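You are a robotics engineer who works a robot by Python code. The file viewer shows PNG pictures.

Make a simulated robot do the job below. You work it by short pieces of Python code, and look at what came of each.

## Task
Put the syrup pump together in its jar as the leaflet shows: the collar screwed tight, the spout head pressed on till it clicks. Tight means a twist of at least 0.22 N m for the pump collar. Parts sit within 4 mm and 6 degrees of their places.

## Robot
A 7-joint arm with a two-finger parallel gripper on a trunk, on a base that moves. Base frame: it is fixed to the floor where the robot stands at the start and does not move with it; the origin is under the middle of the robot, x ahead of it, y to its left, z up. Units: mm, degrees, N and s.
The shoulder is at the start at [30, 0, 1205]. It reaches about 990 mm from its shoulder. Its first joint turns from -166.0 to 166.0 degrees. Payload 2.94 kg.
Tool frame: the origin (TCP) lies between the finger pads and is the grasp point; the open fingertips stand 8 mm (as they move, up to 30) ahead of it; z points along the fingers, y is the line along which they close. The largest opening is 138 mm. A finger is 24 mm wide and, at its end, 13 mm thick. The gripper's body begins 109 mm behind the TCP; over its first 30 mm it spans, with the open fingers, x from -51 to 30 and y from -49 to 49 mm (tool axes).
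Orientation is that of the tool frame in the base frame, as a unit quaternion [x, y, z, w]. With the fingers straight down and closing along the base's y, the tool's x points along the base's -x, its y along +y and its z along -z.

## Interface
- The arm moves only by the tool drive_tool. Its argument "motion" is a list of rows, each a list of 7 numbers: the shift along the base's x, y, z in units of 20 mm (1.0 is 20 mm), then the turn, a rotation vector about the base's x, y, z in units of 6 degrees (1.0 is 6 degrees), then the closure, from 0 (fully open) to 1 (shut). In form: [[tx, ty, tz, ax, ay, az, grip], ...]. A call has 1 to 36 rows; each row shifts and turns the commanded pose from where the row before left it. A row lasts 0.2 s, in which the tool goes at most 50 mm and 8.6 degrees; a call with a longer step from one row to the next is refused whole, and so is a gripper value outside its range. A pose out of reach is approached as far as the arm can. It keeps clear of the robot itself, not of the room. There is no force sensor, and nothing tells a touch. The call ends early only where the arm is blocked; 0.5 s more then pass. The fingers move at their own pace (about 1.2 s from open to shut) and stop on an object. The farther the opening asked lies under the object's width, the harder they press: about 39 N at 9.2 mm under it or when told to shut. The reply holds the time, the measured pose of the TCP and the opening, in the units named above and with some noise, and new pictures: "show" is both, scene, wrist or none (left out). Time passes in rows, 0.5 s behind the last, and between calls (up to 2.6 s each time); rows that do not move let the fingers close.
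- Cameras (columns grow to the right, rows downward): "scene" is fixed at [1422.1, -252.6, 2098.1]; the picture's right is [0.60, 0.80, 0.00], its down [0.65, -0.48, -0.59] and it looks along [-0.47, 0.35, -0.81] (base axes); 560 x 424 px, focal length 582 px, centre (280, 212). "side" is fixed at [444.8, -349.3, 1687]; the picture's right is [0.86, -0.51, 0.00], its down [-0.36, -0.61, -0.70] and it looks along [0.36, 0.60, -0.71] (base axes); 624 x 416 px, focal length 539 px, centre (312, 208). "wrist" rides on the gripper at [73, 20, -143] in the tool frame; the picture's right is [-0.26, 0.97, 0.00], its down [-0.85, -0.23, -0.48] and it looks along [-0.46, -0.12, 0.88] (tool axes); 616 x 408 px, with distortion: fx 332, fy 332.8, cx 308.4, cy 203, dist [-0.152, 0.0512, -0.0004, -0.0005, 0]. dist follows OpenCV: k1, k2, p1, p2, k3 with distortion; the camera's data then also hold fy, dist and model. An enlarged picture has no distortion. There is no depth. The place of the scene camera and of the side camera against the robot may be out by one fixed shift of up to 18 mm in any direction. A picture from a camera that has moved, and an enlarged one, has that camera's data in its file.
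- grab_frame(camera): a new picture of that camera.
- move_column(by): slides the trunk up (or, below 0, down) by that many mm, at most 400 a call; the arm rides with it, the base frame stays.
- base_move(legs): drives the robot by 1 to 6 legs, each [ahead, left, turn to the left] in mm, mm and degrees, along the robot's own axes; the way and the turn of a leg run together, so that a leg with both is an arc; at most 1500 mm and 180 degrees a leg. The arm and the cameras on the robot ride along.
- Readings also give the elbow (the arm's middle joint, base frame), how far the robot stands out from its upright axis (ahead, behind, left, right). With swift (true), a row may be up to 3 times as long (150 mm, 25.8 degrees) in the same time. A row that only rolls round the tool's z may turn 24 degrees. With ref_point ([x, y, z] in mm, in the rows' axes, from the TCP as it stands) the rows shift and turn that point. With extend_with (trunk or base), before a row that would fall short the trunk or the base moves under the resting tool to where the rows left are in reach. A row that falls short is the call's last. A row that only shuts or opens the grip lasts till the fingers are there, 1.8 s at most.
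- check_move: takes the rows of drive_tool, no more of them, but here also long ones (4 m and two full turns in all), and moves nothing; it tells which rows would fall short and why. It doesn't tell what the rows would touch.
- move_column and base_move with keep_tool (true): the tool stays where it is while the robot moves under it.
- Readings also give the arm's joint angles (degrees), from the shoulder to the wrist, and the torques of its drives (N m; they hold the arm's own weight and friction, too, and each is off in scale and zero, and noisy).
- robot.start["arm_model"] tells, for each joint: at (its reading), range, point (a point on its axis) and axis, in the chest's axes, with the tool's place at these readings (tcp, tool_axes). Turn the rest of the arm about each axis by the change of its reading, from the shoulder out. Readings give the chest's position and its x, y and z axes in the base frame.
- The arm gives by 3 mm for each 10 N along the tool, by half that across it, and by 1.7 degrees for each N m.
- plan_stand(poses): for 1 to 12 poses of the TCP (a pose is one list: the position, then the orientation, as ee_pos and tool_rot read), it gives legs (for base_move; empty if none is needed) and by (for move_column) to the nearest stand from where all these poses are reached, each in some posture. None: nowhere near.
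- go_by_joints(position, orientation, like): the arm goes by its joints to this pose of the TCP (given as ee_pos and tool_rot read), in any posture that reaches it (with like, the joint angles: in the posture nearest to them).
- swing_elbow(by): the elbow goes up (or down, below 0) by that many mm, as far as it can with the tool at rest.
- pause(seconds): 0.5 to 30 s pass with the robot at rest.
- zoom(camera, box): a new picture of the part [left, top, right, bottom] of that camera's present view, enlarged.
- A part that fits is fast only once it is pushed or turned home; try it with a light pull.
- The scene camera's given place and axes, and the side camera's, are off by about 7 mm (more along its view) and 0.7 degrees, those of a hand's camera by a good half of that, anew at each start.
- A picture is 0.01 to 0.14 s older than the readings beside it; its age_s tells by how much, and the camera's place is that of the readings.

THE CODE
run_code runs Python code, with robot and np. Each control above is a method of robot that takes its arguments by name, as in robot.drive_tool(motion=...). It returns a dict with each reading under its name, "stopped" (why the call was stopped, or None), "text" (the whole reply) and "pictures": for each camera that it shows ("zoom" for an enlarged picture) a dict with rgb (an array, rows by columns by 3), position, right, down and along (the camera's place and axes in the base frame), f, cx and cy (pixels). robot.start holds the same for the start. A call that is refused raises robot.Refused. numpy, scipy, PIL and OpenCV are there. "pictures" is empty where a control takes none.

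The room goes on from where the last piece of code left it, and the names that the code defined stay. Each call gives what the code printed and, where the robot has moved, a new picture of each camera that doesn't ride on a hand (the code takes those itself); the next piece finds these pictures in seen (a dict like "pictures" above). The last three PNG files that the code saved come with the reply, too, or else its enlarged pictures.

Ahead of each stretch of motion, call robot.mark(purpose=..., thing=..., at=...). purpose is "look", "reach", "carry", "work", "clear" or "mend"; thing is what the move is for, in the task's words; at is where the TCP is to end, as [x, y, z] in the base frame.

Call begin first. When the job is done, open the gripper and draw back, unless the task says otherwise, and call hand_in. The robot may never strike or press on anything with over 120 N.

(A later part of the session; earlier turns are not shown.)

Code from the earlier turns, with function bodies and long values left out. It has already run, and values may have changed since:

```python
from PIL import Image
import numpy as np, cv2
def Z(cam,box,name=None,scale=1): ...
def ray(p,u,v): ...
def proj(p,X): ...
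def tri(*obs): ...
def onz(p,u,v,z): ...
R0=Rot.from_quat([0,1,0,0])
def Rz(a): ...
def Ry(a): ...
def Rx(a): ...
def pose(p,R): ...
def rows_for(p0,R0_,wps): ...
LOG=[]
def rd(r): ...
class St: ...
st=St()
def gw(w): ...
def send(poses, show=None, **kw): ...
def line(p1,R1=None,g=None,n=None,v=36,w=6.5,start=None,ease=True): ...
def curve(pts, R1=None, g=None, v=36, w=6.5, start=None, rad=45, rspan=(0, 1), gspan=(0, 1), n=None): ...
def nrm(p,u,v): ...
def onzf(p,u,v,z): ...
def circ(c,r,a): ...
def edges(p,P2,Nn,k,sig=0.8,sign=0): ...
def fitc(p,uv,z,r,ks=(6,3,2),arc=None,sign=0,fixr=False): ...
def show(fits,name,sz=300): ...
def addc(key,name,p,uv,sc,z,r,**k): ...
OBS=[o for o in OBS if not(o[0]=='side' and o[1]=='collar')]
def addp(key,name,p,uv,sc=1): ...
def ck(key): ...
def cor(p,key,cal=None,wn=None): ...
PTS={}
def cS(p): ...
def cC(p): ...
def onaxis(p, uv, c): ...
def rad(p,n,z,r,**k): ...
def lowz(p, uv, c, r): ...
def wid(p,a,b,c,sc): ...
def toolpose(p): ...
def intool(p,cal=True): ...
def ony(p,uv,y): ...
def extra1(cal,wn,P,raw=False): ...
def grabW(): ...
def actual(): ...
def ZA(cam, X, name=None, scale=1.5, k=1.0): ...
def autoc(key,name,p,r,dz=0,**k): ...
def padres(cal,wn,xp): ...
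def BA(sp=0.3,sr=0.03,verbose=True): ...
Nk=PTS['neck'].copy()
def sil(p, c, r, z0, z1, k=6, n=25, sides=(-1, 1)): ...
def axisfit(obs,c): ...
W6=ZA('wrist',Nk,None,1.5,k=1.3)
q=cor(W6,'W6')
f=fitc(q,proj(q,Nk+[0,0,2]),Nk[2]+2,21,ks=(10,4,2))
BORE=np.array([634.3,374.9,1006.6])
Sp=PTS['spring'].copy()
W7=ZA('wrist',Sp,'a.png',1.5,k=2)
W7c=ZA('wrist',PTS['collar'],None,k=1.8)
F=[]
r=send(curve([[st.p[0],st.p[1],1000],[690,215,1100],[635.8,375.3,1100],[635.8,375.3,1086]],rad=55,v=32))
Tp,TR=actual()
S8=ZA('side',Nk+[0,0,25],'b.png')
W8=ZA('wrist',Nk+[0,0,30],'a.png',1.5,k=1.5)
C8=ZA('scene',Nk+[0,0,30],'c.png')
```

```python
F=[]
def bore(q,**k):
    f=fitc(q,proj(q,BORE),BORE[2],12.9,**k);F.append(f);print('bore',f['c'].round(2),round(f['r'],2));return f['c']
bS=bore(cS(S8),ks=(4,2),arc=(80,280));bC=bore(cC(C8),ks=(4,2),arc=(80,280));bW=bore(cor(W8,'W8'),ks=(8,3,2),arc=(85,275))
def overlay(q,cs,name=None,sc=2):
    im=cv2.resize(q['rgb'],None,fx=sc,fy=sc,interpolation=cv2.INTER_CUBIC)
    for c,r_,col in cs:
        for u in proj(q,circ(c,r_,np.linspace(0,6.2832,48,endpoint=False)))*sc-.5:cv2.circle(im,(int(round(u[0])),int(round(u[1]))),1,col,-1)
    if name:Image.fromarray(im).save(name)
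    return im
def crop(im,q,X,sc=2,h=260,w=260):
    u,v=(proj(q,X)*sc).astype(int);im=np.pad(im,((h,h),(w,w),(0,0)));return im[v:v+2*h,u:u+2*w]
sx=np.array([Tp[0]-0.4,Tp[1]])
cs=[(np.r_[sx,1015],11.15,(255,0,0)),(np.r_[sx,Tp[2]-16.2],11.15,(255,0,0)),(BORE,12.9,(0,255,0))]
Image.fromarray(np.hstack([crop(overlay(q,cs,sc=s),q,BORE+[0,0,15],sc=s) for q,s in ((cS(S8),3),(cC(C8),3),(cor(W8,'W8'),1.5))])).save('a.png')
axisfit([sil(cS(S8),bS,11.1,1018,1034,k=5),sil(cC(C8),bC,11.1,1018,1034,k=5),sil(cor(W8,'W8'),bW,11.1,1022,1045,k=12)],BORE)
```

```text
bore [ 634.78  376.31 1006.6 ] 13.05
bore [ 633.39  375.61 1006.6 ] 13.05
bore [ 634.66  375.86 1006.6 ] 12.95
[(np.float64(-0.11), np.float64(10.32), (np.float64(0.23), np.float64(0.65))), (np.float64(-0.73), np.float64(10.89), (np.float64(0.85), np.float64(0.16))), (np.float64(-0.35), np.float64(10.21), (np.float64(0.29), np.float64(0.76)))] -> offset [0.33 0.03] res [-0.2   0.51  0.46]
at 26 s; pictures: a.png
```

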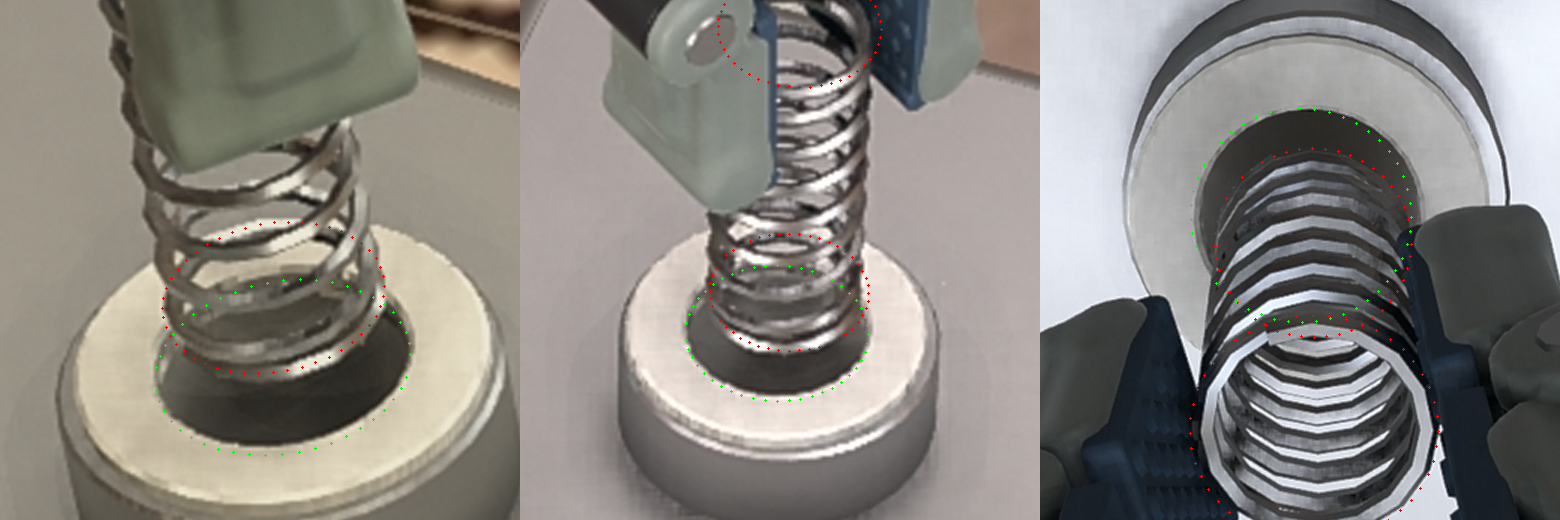

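```python
robot.mark(purpose='carry',thing='spring',at=[634,375,1040])
xy=st.p[:2]+[-0.5,-0.2]
r=send([(np.r_[xy,z],R0,st.g) for z in (1083,1078,1071,1062,1053,1046,1042)]);Tp,TR=actual()
S9=ZA('side',Nk+[0,0,15],'b.png');W9=ZA('wrist',Nk,'a.png',1.5,k=1.5)
```

```text
t 27.8 pos [636.5, 374.8, 1040.9] rot [0.001, 1.0, 0.003, 0.001] w 22.4 stopped None
  j [-34.4, 33.2, -8.6, 92.2, 5.9, 54.8, 23.7] tq [1.29, -18.11, 0.33, -6.31, 0.11, -0.29, 0.19]
  cmd [ 635.3  375.1 1042. ] err [ 1.2 -0.3 -1.1] [ 0.34 -0.11 -0.11]
  true [ 635.7   373.42 1039.99] true-cmd [ 0.4  -1.68 -2.01] rot err [ 0.2  -0.13 -0.05]
at 28 s; pictures: scene, side, b.png, a.png
```

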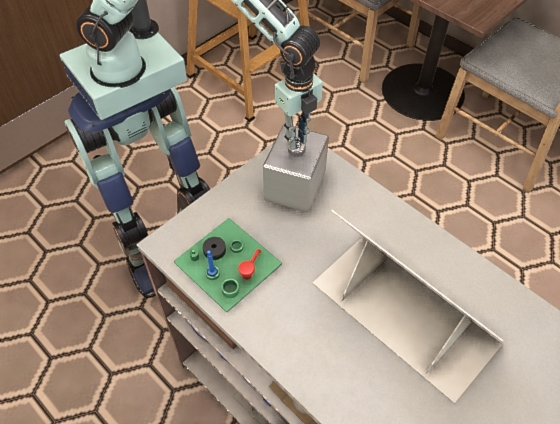

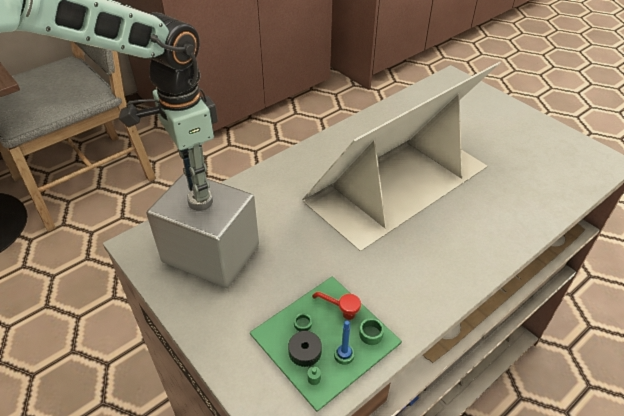

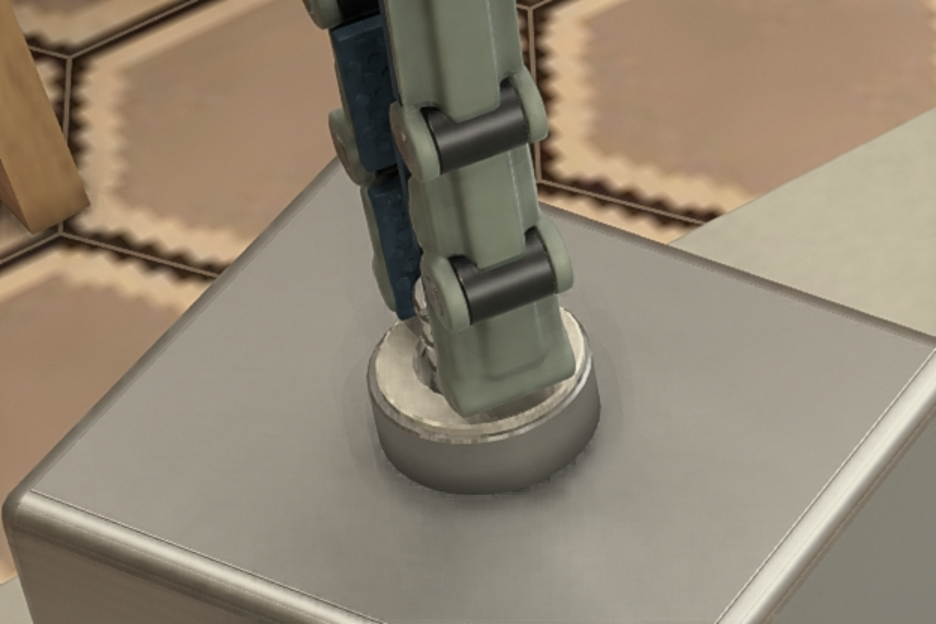

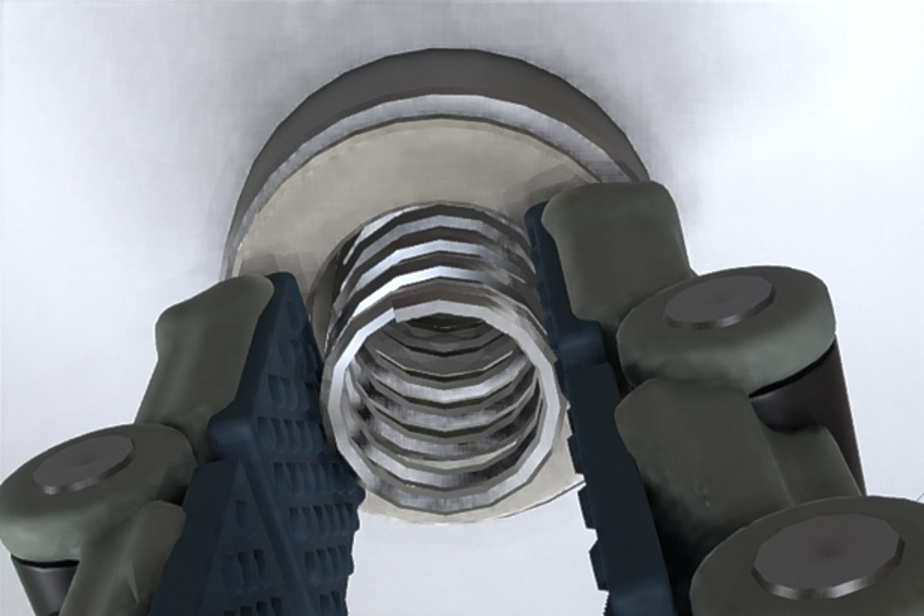

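```python
robot.mark(purpose='clear',thing='spring',at=[634,375,1040])
r=send([(st.p,R0,gw(36))])
S9=ZA('side',Nk+[0,0,15],'b.png');W9=ZA('wrist',Nk,'a.png',1.5,k=1.5)
```

```text
t 28.6 pos [636.5, 374.8, 1040.9] rot [0.001, 1.0, 0.003, 0.001] w 35.5 stopped None
  j [-34.4, 33.2, -8.6, 92.3, 5.9, 54.8, 23.7] tq [1.21, -17.87, -0.04, -6.72, 0.07, -0.23, 0.23]
  cmd [ 635.3  375.1 1042. ] err [ 1.2 -0.3 -1.1] [ 0.34 -0.11 -0.11]
at 29 s; pictures: scene, side, b.png, a.png
```

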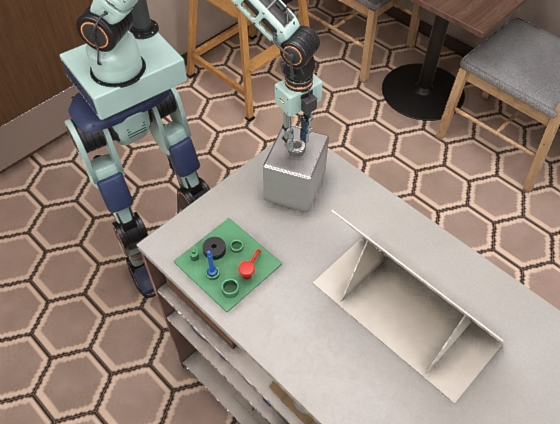

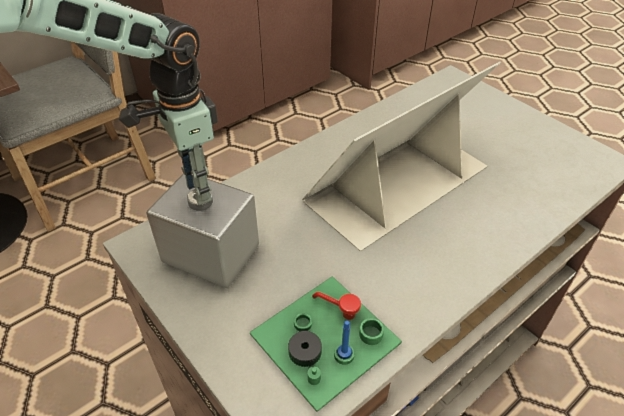

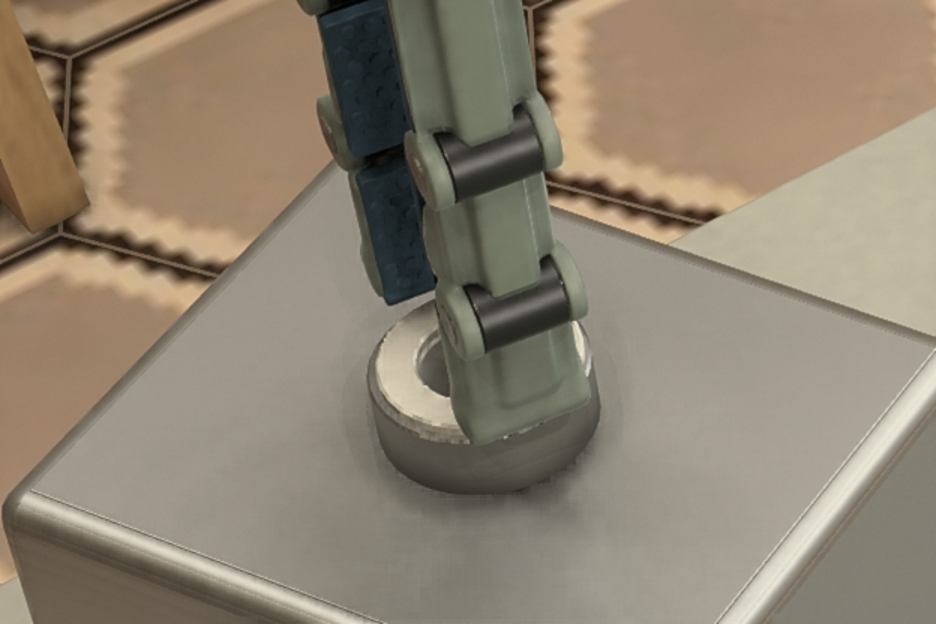

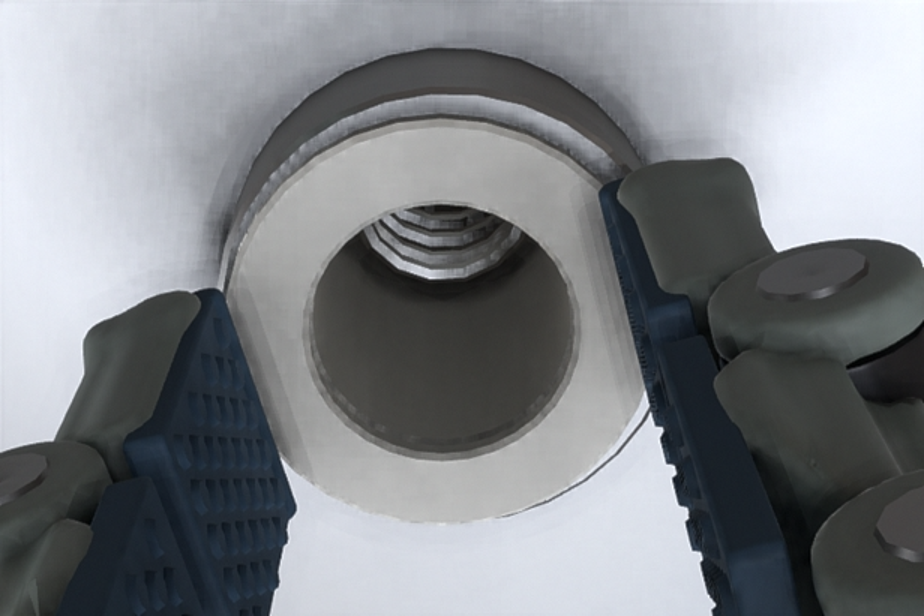

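```python
BORE[2]=1007.4;F=[];q=cor(W9,'W9');b9=bore(q,ks=(18,4,2))
d=b9[:2]-q['position'][:2];d/=np.linalg.norm(d);print('spring top z',onaxis(q,np.array((440,281))/1.5,np.r_[b9[:2]+11.2*d,0]))
Pi=PTS['piston'].copy()
robot.mark(purpose='reach',thing='piston',at=[740,39,948])
r=send(curve([[st.p[0],st.p[1],1072],[Pi[0]+0.6,Pi[1],1050],[Pi[0]+0.6,Pi[1],949]],rad=50,v=34))
Tp,TR=actual()
S10=ZA('side',Pi-[0,0,35],'b.png');W10=ZA('wrist',Pi-[0,0,30],'a.png',1.5,k=1.7)
```

```text
bore [ 634.51  373.67 1007.4 ] 12.84
spring top z (np.float64(962.4109661998343), np.float64(0.16566412735482364))
t 32.6 pos [740.4, 35.6, 950.7] rot [0.001, 1.0, 0.003, 0.001] w 35.5 stopped None
  j [1.3, 48.3, -11.4, 82.2, 11.2, 50.6, -16.2] tq [1.42, -21.14, -0.33, -6.15, 0.07, -0.28, 0.19]
  cmd [740.8  38.6 949. ] err [-0.4 -3.   1.7] [ 0.34 -0.11 -0.11]
  true [738.81  35.42 948.36] true-cmd [-1.95 -3.16 -0.64] rot err [ 0.19  0.06 -0.11]
at 33 s; pictures: scene, side, b.png, a.png
```

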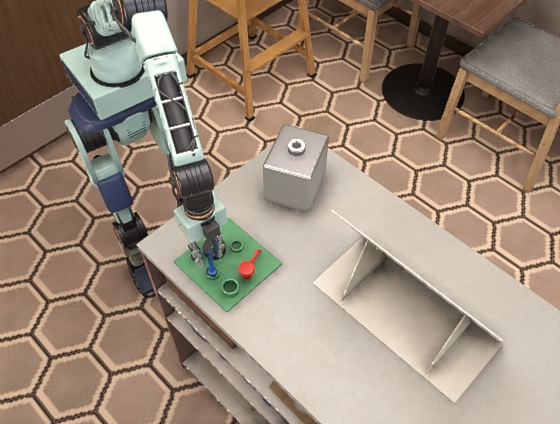

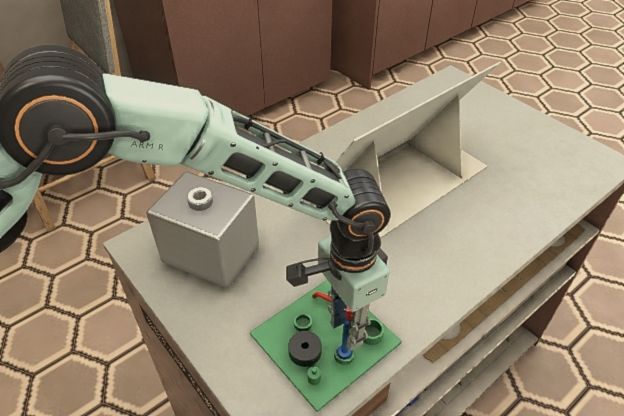

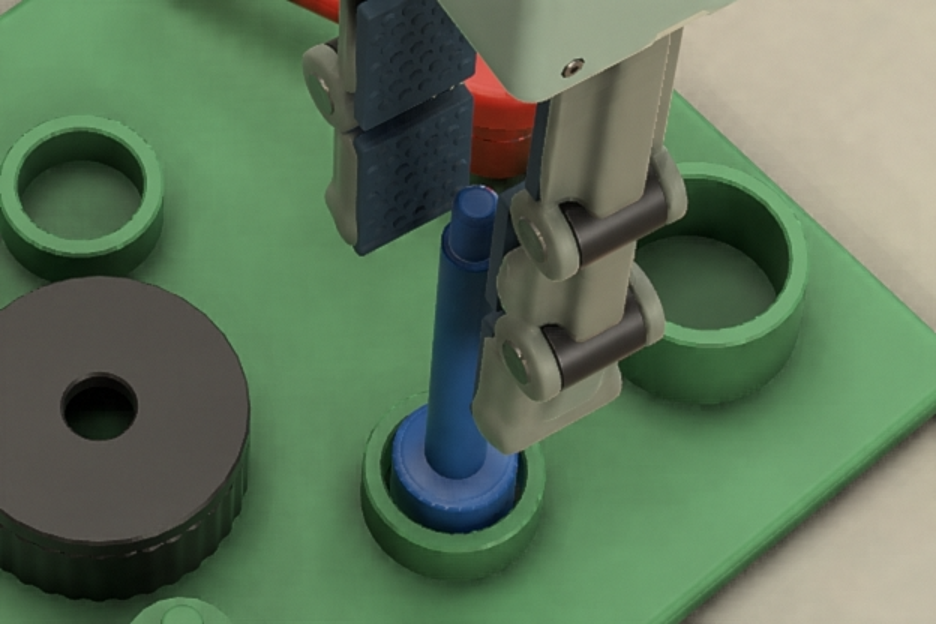

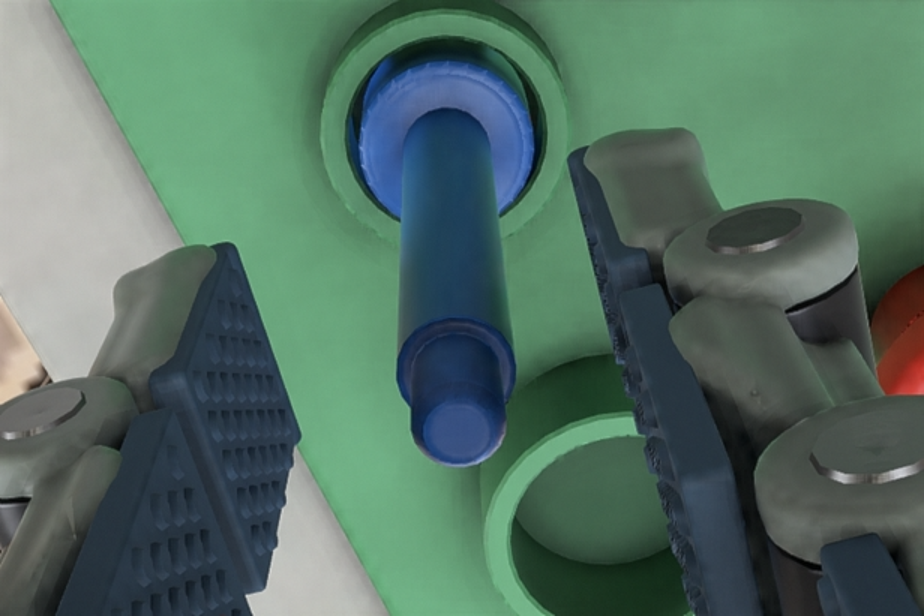

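```python
def rel(Wp,X):
    p,R=toolpose(Wp);return R.inv().apply(np.array(X)-p)
q=cor(W10,'W10');X=onzf(q,458.5/1.5,430.5/1.5,Pi[2]);print('piston tip',X.round(2),'in tool',rel(W10,X).round(2))
for l in LOG:print(l['clock'],l['robot x, y, heading'],l['chest position'],l['chest axes'][0],l['trunk travel left (down, up)'])
```

```text
piston tip [739.38  38.02 950.31] in tool [-0.56  2.6  -1.95]
2.0 [138.5, 124.4, -0.3] [137.0, 124.5, 1205.0] [1.0, -0.0046, -0.0003] [-425.0, 29.0]
4.7 [138.8, 124.8, -0.3] [137.1, 124.6, 1205.0] [1.0, -0.0046, 0.0] [-425.0, 29.0]
8.9 [138.8, 124.8, -0.3] [137.0, 124.7, 1205.5] [1.0, -0.0046, 0.0001] [-425.0, 29.0]
10.5 [138.8, 124.8, -0.3] [137.1, 124.7, 1205.5] [1.0, -0.0046, 0.0001] [-425.0, 29.0]
15.2 [138.8, 124.8, -0.3] [137.2, 125.8, 1205.0] [1.0, -0.0046, -0.0001] [-425.0, 29.0]
17.8 [138.8, 124.8, -0.3] [137.0, 126.2, 1205.0] [1.0, -0.0046, 0.0002] [-425.0, 29.0]
18.5 [138.8, 124.7, -0.3] [137.1, 125.9, 1205.0] [1.0, -0.0047, 0.0] [-425.0, 29.0]
21.9 [138.8, 124.8, -0.3] [137.0, 125.8, 1204.5] [1.0, -0.0046, 0.0001] [-425.0, 29.0]
22.5 [138.8, 124.8, -0.3] [136.9, 124.2, 1204.9] [1.0, -0.0046, 0.0] [-425.0, 29.0]
26.2 [138.8, 124.8, -0.3] [136.9, 124.2, 1204.4] [1.0, -0.0047, 0.0] [-425.0, 29.0]
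27.8 [138.8, 124.8, -0.3] [136.9, 124.2, 1204.4] [1.0, -0.0046, -0.0001] [-425.0, 29.0]
28.6 [138.8, 124.8, -0.3] [136.8, 124.2, 1204.4] [1.0, -0.0046, 0.0] [-425.0, 29.0]
32.6 [138.8, 124.8, -0.3] [136.8, 124.0, 1204.4] [1.0, -0.0047, 0.0] [-425.0, 29.0]
at 33 s; pictures: none, as the robot has not moved
```

```python
robot.mark(purpose='reach',thing='piston',at=[740,38,948])
tg=st.p+[0.5,2.6,0]
r=send([(tg,R0,gw(32)),(tg,R0,gw(24)),(tg,R0,gw(5))])
assert 8<r['width']<14,r['width']
W11=ZA('wrist',Pi-[0,0,30],None,1.5,k=1.7);q=cor(W11,'W11')
robot.mark(purpose='carry',thing='piston',at=[634,375,1064])
r=send(curve([[st.p[0],st.p[1],1030],[700,190,1130],[635.3,375.3,1130],[635.3,375.3,1117]],rad=55,v=32))
Tp,TR=actual()
S12=ZA('side',Nk+[0,0,25],'b.png');W12=ZA('wrist',Nk+[0,0,40],'a.png',1.5,k=1.5);C12=ZA('scene',Nk+[0,0,30],'c.png')
```

```text
t 34.2 pos [742.2, 38.8, 950.1] rot [0.001, 1.0, 0.003, 0.001] w 12.2 stopped None
  j [1.0, 48.4, -11.3, 81.9, 11.2, 50.6, -15.9] tq [0.65, -21.2, -0.56, -6.26, 0.04, -0.29, 0.27]
  cmd [741.3  41.2 949. ] err [ 0.9 -2.4  1.1] [ 0.34 -0.11 -0.11]
t 38.7 pos [635.9, 375.0, 1116.6] rot [0.001, 1.0, 0.003, 0.001] w 12.2 stopped None
  j [-33.2, 28.2, -6.9, 87.0, 3.7, 64.9, 25.5] tq [1.39, -17.8, 0.28, -6.91, 0.1, -0.28, 0.16]
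  cmd [ 635.3  375.3 1117. ] err [ 0.6 -0.3 -0.4] [ 0.34 -0.11 -0.11]
  true [ 635.29  374.97 1116.03] true-cmd [-0.01 -0.33 -0.97] rot err [ 0.15 -0.06 -0.17]
at 39 s; pictures: scene, side, b.png, a.png, c.png
```

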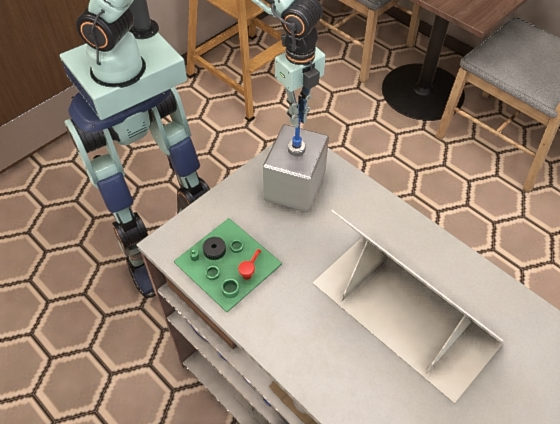

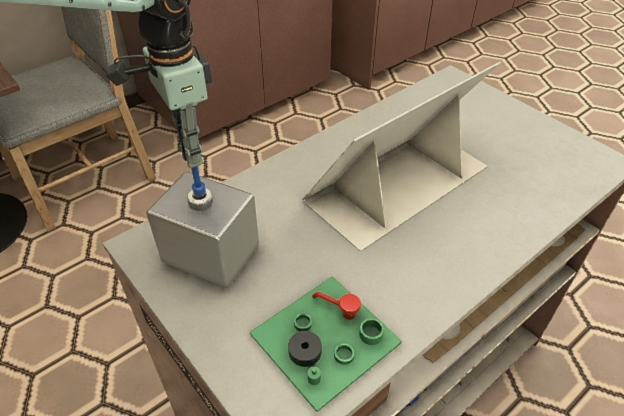

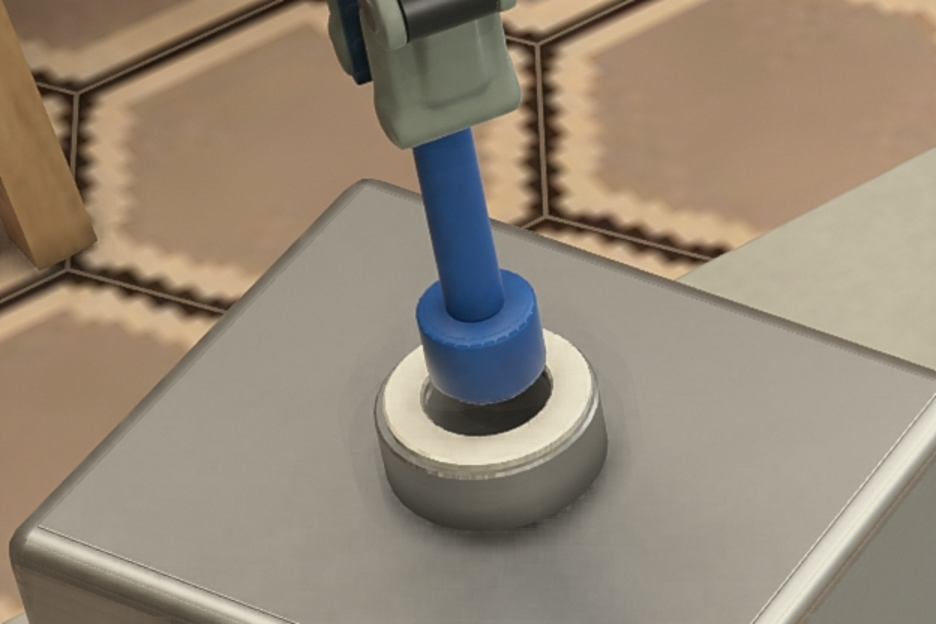

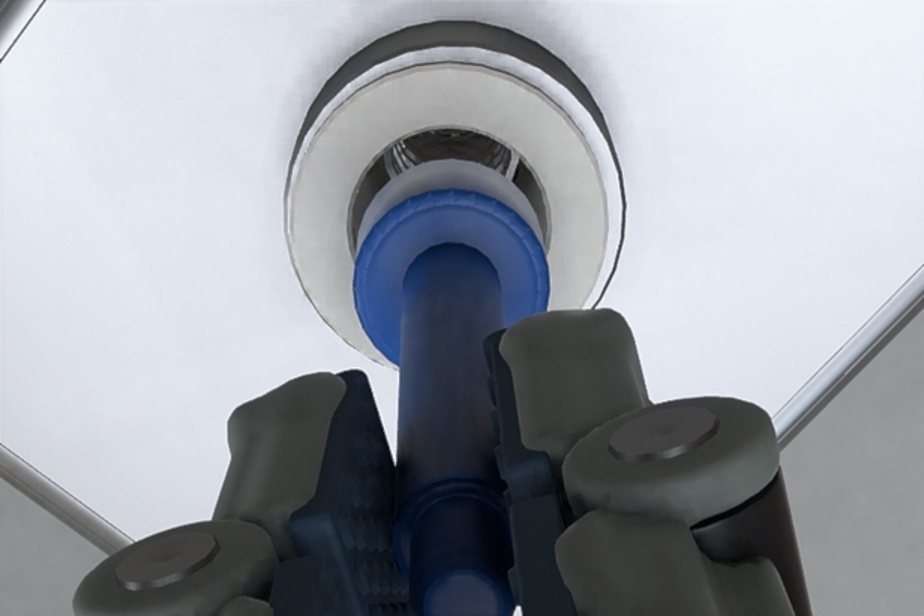

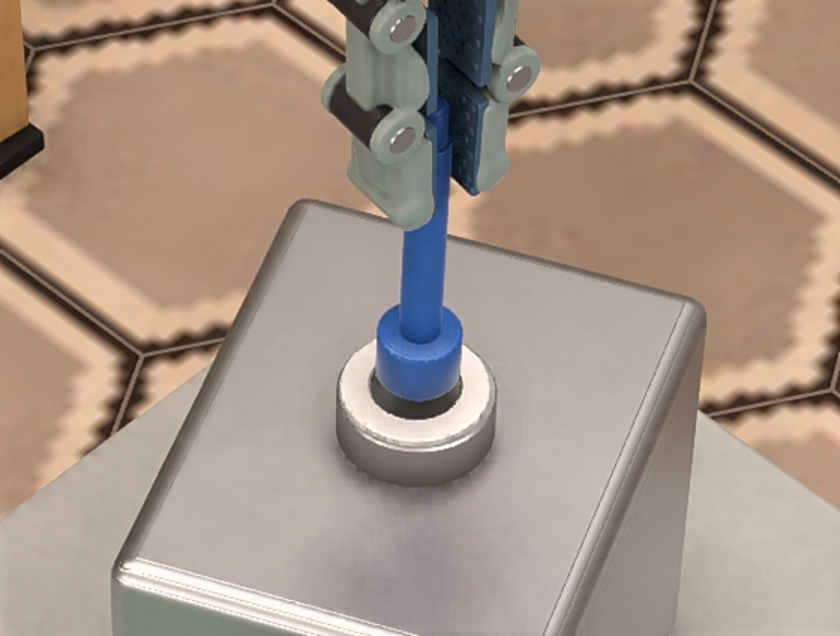

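```python
F=[];q=cor(W12,'W12')
bS=bore(cS(S12),ks=(4,2),arc=(80,280));bC=bore(cC(C12),ks=(4,2),arc=(80,280));bW=bore(q,ks=(10,3,2),arc=(85,275));show(F,'a.png')
axisfit([sil(cS(S12),bS,12,1018,1027,k=4),sil(cC(C12),bC,12,1018,1027,k=4),sil(q,bW,12,1025,1029,k=6)],BORE)
axisfit([sil(cS(S12),bS,6,1045,1065,k=6),sil(cC(C12),bC,6,1045,1065,k=5),sil(q,bW,6,1035,1055,k=8)],BORE)
print(sil(cS(S12),bS,12,1018,1027,k=4)[0],sil(cC(C12),bC,12,1018,1027,k=4)[0],sil(q,bW,12,1025,1029,k=6)[0])
```

```text
bore [ 634.6   375.86 1007.4 ] 13.37
bore [ 633.77  375.3  1007.4 ] 13.23
bore [ 634.05  373.9  1007.4 ] 13.23
numpy/_core/fromnumeric.py:3860: RuntimeWarning: Mean of empty slice.
  return _methods._mean(a, axis=axis, dtype=dtype,
numpy/_core/_methods.py:144: RuntimeWarning: invalid value encountered in scalar divide
  ret = ret.dtype.type(ret / rcount)
numpy/_core/_methods.py:222: RuntimeWarning: Degrees of freedom <= 0 for slice
  ret = _var(a, axis=axis, dtype=dtype, out=out, ddof=ddof,
numpy/_core/_methods.py:180: RuntimeWarning: invalid value encountered in divide
  arrmean = um.true_divide(arrmean, div, out=arrmean,
numpy/_core/_methods.py:214: RuntimeWarning: invalid value encountered in scalar divide
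  ret = ret.dtype.type(ret / rcount)
[(np.float64(nan), np.float64(nan), (np.float64(nan), np.float64(0.03))), (np.float64(-0.58), np.float64(11.95), (np.float64(0.05), np.float64(0.05))), (np.float64(0.62), np.float64(11.75), (np.float64(0.04), np.float64(0.26)))] -> offset [nan nan] res [nan nan nan]
[(np.float64(-1.31), np.float64(5.86), (np.float64(0.05), np.float64(0.07))), (np.float64(-0.88), np.float64(5.85), (np.float64(0.1), np.float64(0.07))), (np.float64(0.71), np.float64(5.81), (np.float64(0.19), np.float64(0.16)))] -> offset [1.36 0.21] res [ 0.05 -0.14 -0.12]
[-0.96900833  0.24702803] [-0.62888452 -0.77749872] [0.28311759 0.9590852 ]
at 39 s; pictures: a.png
```

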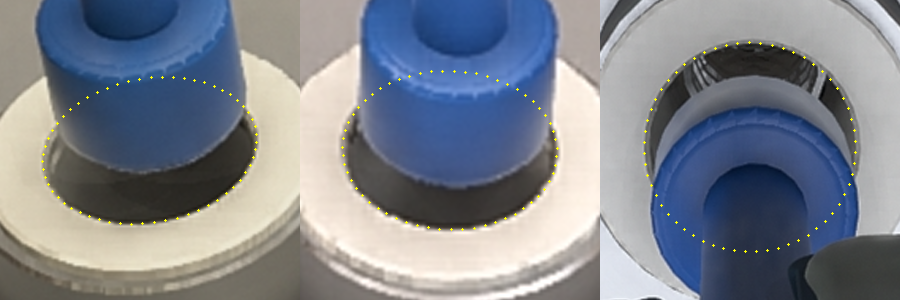

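```python
robot.mark(purpose='carry',thing='piston',at=[634,375,1064])
xy=st.p[:2]+[-1.2,-0.1]
r=send([(np.r_[xy,z],R0,st.g) for z in (1115,1112.5,1110,1107,1103,1098)]);Tp,TR=actual()
ok=abs(r['ee_pos'][2]-st.p[2])<2.8 and abs(Tp[2]-st.p[2])<3 and r['joint torques'][1]<-16.5
S13=ZA('side',Nk+[0,0,25],'b.png');W13=ZA('wrist',Nk+[0,0,30],'a.png',1.5,k=1.5);print(ok)
```

```text
t 40.3 pos [634.9, 373.7, 1097.7] rot [0.001, 1.0, 0.003, 0.001] w 12.2 stopped None
  j [-33.1, 29.1, -6.7, 88.8, 3.8, 62.2, 25.3] tq [0.53, -17.75, 0.1, -6.87, 0.08, -0.3, 0.27]
  cmd [ 634.1  375.2 1098. ] err [ 0.8 -1.5 -0.3] [ 0.34 -0.11 -0.11]
  true [ 634.93  373.32 1096.05] true-cmd [ 0.83 -1.88 -1.95] rot err [ 0.09 -0.06 -0.09]
True
at 40 s; pictures: scene, side, b.png, a.png
```

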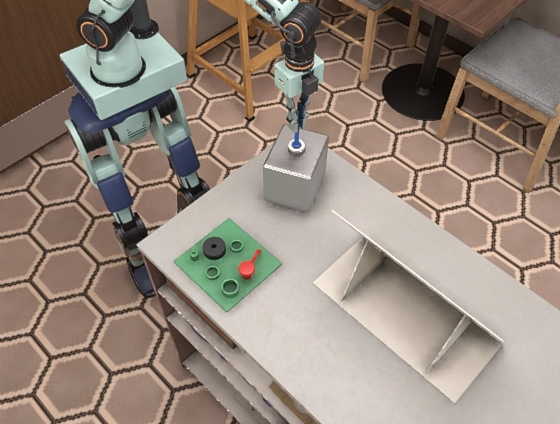

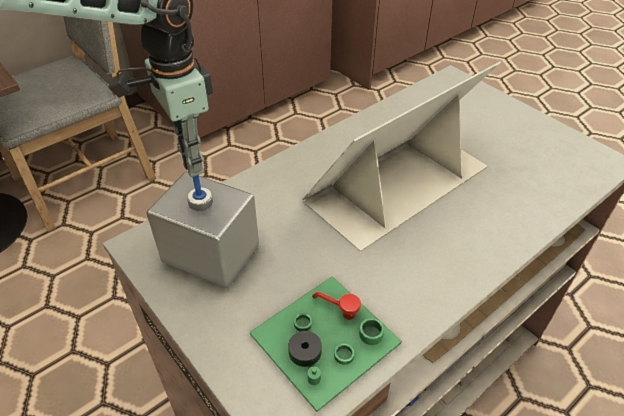

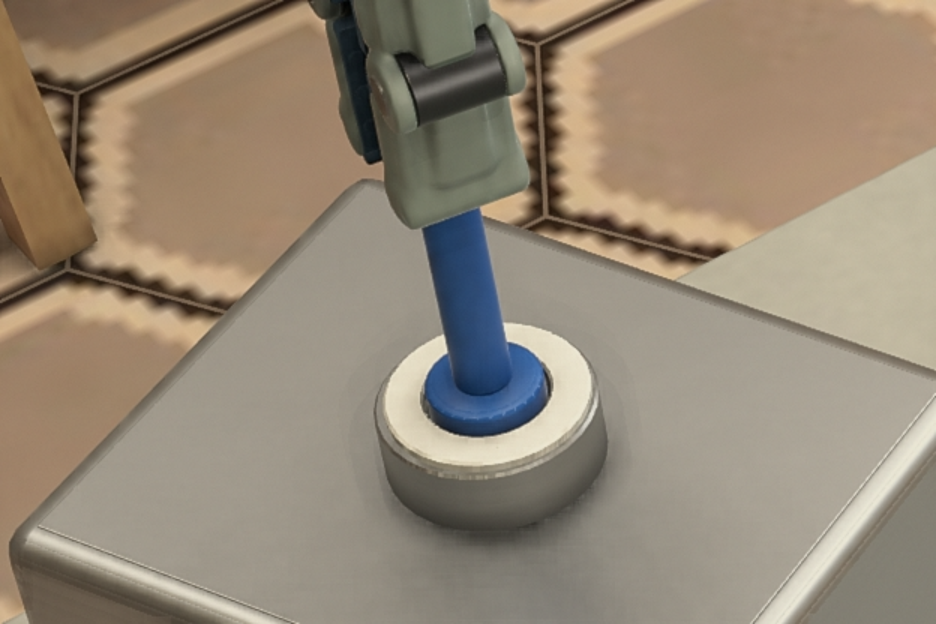

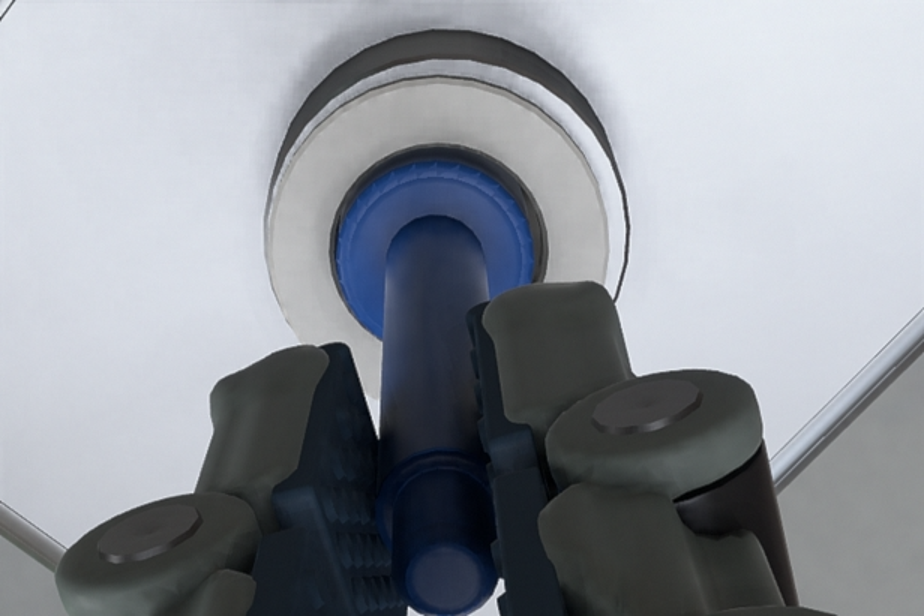

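```python
robot.mark(purpose='carry',thing='piston',at=[634,375,1064])
xy=st.p[:2]+[0,0.5]
r=send([(np.r_[xy,z],R0,st.g) for z in (1092,1083,1074,1068,1064.5)]);Tp,TR=actual()
S14=ZA('side',Nk+[0,0,25],None)
robot.mark(purpose='clear',thing='piston',at=[634,375,1064])
r=send([(st.p,R0,gw(40))])
S15=ZA('side',Nk+[0,0,25],'b.png');W15=ZA('wrist',Nk+[0,0,30],'a.png',1.5,k=1.5);C15=ZA('scene',Nk+[0,0,30],'c.png')
```

```text
t 41.7 pos [634.5, 374.0, 1069.1] rot [0.001, 1.0, 0.003, 0.001] w 12.2 stopped None
  j [-32.9, 31.0, -6.4, 91.0, 4.1, 57.9, 25.1] tq [0.22, -13.25, -0.23, -4.81, -0.03, -0.28, 0.24]
  cmd [ 634.1  375.7 1064.5] err [ 0.4 -1.7  4.6] [ 0.34 -0.11 -0.11]
  true [ 634.36  375.93 1066.96] true-cmd [0.26 0.23 2.46] rot err [ 0.4  -0.15 -0.05]
t 42.9 pos [634.4, 375.0, 1063.9] rot [0.001, 1.0, -0.001, -0.001] w 40.1 stopped None
  j [-33.1, 31.5, -6.4, 90.8, 3.9, 58.0, 25.3] tq [0.8, -18.21, -0.24, -7.08, 0.02, -0.14, 0.17]
  cmd [ 634.1  375.7 1064.5] err [ 0.3 -0.7 -0.6] [-0.11  0.11 -0.11]
at 43 s; pictures: scene, side, b.png, a.png, c.png
```

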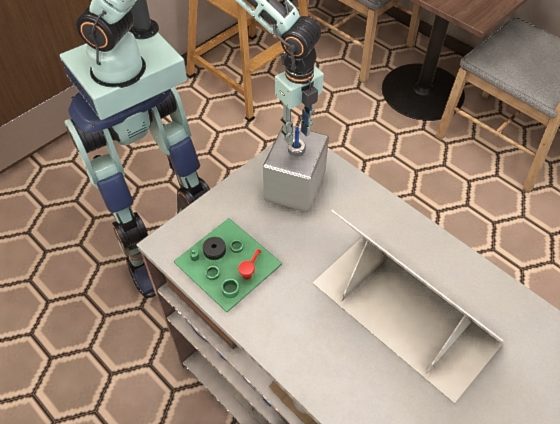

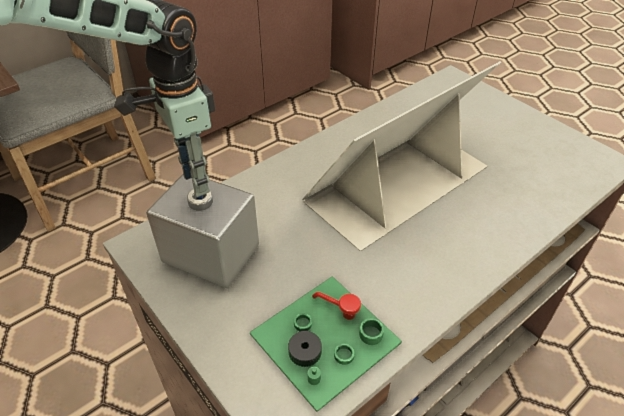

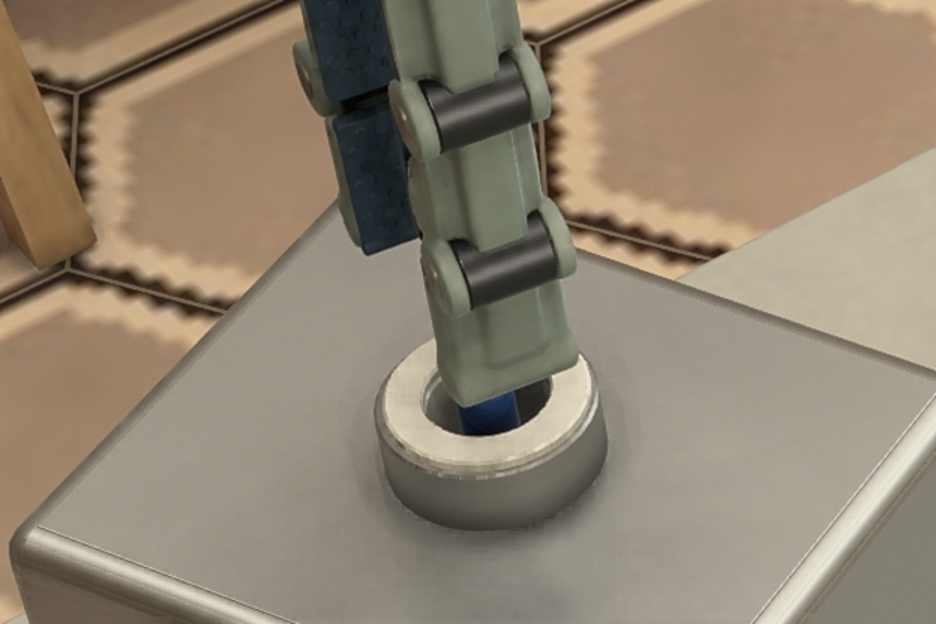

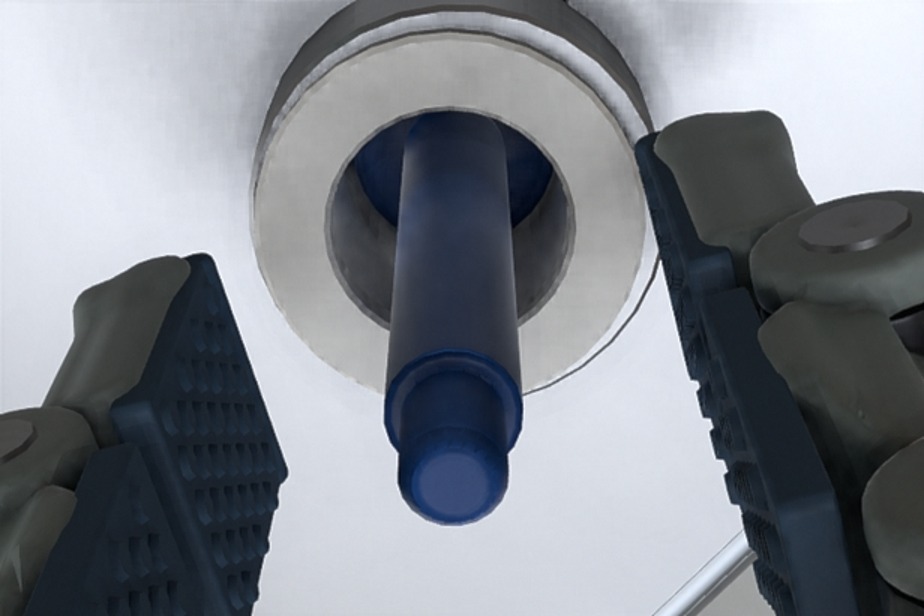

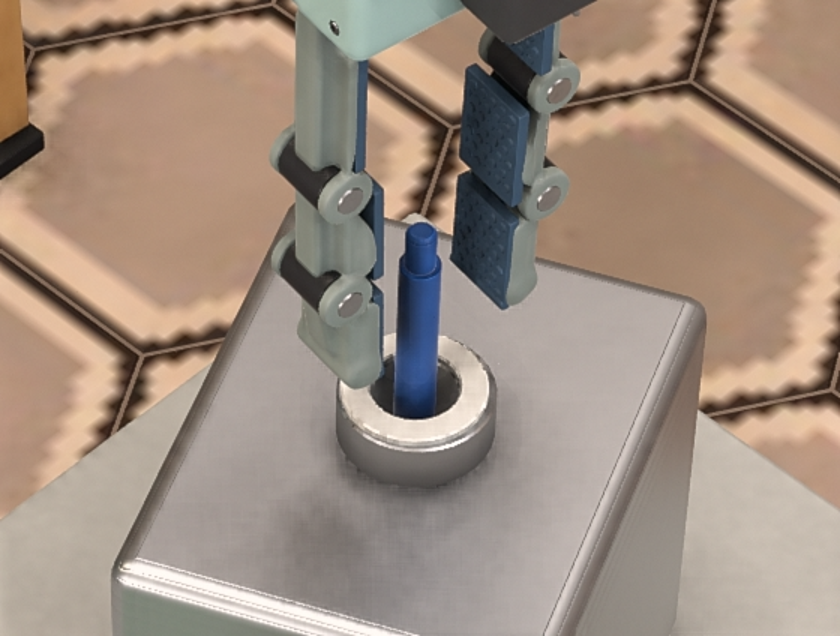

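```python
print('stem tip',tri((cC(C15),421.5/1.5,233/1.5),(cor(W15,'W15'),453.5/1.5,482/1.5)),onaxis(cC(C15),(421.5/1.5,233/1.5),BORE))
Co=PTS['collar'].copy()
def RY(a):return Rz(a)*R0
robot.mark(purpose='clear',thing='piston',at=[634,375,1115])
ps=curve([[st.p[0],st.p[1],1135],[Co[0]+0.5,Co[1]+1,1040],[Co[0]+0.5,Co[1]+1,915]],RY(100),gw(76),rad=42,v=34,rspan=(.14,.92),gspan=(.2,.7))
print([ (p.round().tolist()) for p,_,_ in ps[:7]],len(ps))
robot.mark(purpose='reach',thing='pump collar',at=[685,79,882])
r=send(ps);Tp,TR=actual()
S16=ZA('side',Co,'b.png');W16=ZA('wrist',Co,'a.png',1.5,k=2.4)
F=[];q=cor(W16,'W16');f=fitc(q,proj(q,Co),Co[2],7.45,ks=(14,4,2));print(f['c'],f['r'],'in tool',rel(W16,f['c']).round(2),'world offset',(f['c']-toolpose(W16)[0]).round(2))
```

```text
stem tip (array([ 634.4,  374.9, 1069. ]), [0.1, 0.1]) (np.float64(1068.9457067073479), np.float64(0.03201852622582208))
[[634.0, 376.0, 1071.0], [634.0, 376.0, 1080.0], [634.0, 376.0, 1092.0], [634.0, 375.0, 1106.0], [635.0, 368.0, 1119.0], [638.0, 352.0, 1125.0], [641.0, 334.0, 1122.0]] 27
t 48.8 pos [686.4, 80.9, 914.3] rot [0.764, -0.645, -0.001, 0.002] w 76.1 stopped None
  j [9.7, 44.7, 7.0, 96.6, -7.9, 39.4, -98.6] tq [1.41, -19.74, 0.75, -5.3, -0.01, -0.32, 0.2]
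  cmd [686.   80.4 915. ] err [ 0.4  0.5 -0.7] [-0.1   0.24 -0.34]
  true [685.95  80.4  913.96] true-cmd [-0.03  0.03 -1.04] rot err [-0.    0.36 -0.28]
[686.21157558  78.68669142 869.50084787] 7.488604854312307 in tool [ 1.78 -0.25 44.45] world offset [  0.27  -1.71 -44.46]
at 49 s; pictures: scene, side, b.png, a.png
```

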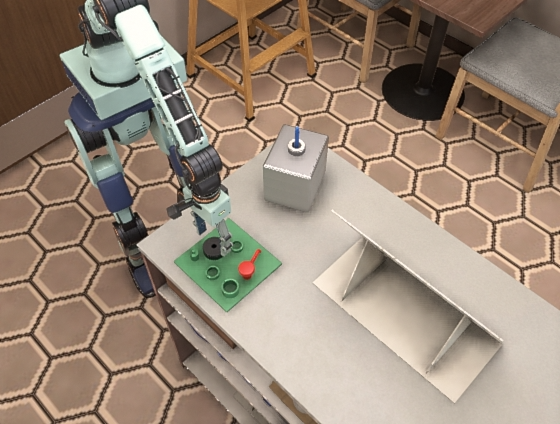

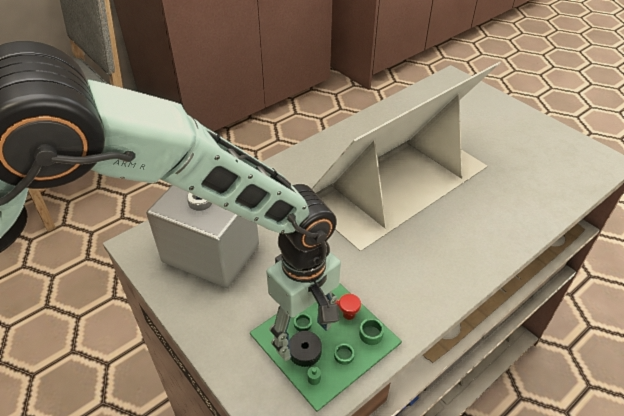

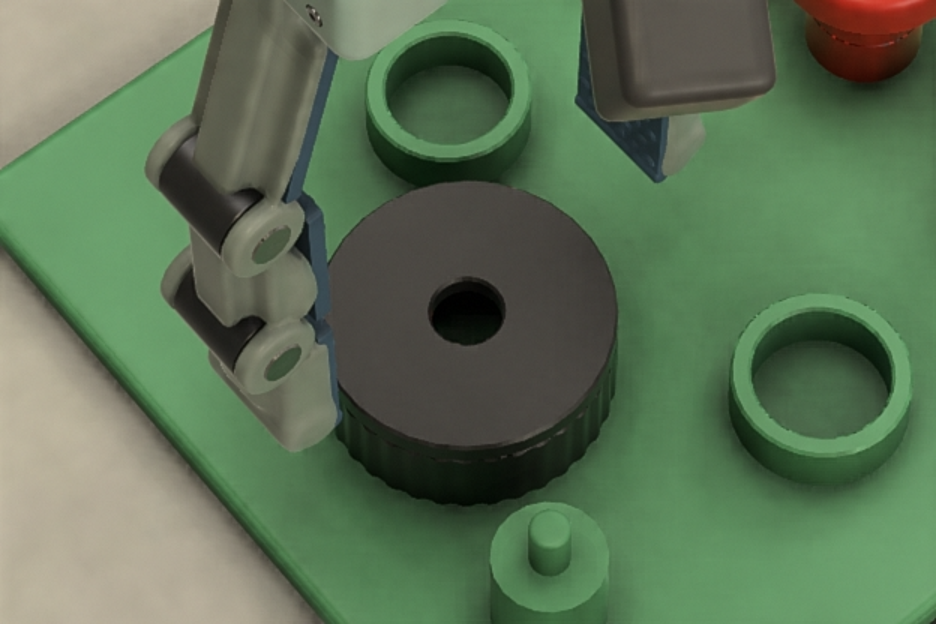

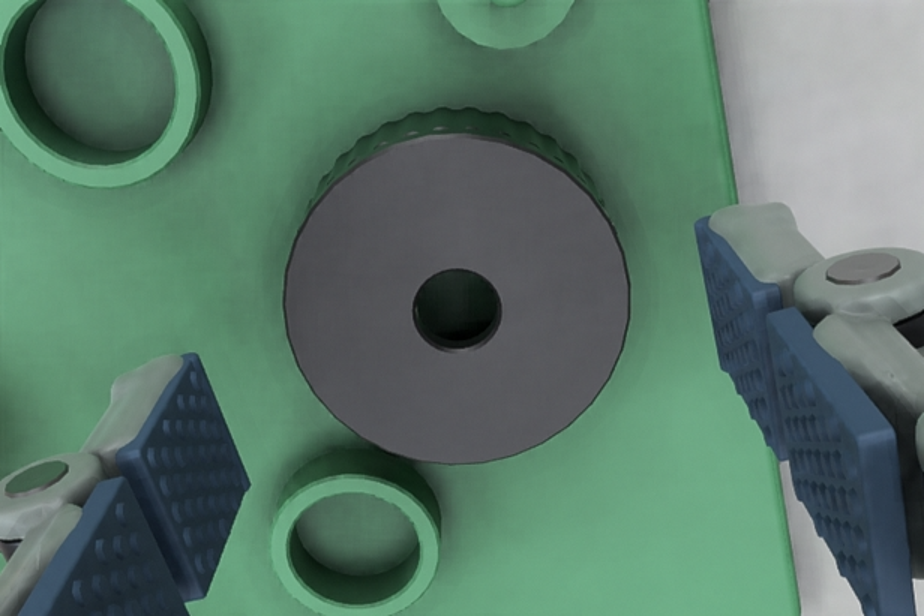

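```python
robot.mark(purpose='reach',thing='pump collar',at=[686,79,882])
tg=np.array([st.p[0]+0.3,st.p[1]-1.5,882.3])
ps=line(tg,n=4);ps+=[(tg,st.R,gw(52))]
r=send(ps);Tp,TR=actual()
S17=ZA('side',Co,'b.png');W17=ZA('wrist',Co,'a.png',1.5,k=2.4)
F=[];q=cor(W17,'W17');f=fitc(q,proj(q,Co),Co[2],7.45,ks=(14,4,2));print(f['c'],f['r'],'in tool',rel(W17,f['c']).round(2))
f=fitc(q,proj(q,Co),Co[2],29,ks=(14,4,2),arc=(-60,60));print(f['c'],f['r'],'in tool',rel(W17,f['c']).round(2))
```

```text
t 50.6 pos [687.3, 77.7, 882.5] rot [0.767, -0.641, -0.001, 0.002] w 57.3 stopped None
  j [8.9, 48.4, 5.5, 95.8, -7.2, 36.4, -99.9] tq [0.75, -19.41, 0.78, -5.38, 0.08, -0.16, 0.25]
  cmd [686.3  78.9 882.3] err [ 1.  -1.2  0.2] [-0.1   0.24  0.23]
  true [686.85  77.12 882.38] true-cmd [ 0.57 -1.74  0.08] rot err [-0.21  0.34  0.21]
[686.50237967  78.33698124 869.50084787] 7.5036840282067825 in tool [-1.29  0.04 12.88]
[686.44006967  78.07727158 869.50084787] 29.047735811828257 in tool [-1.04  0.15 12.88]
at 51 s; pictures: scene, side, b.png, a.png
```

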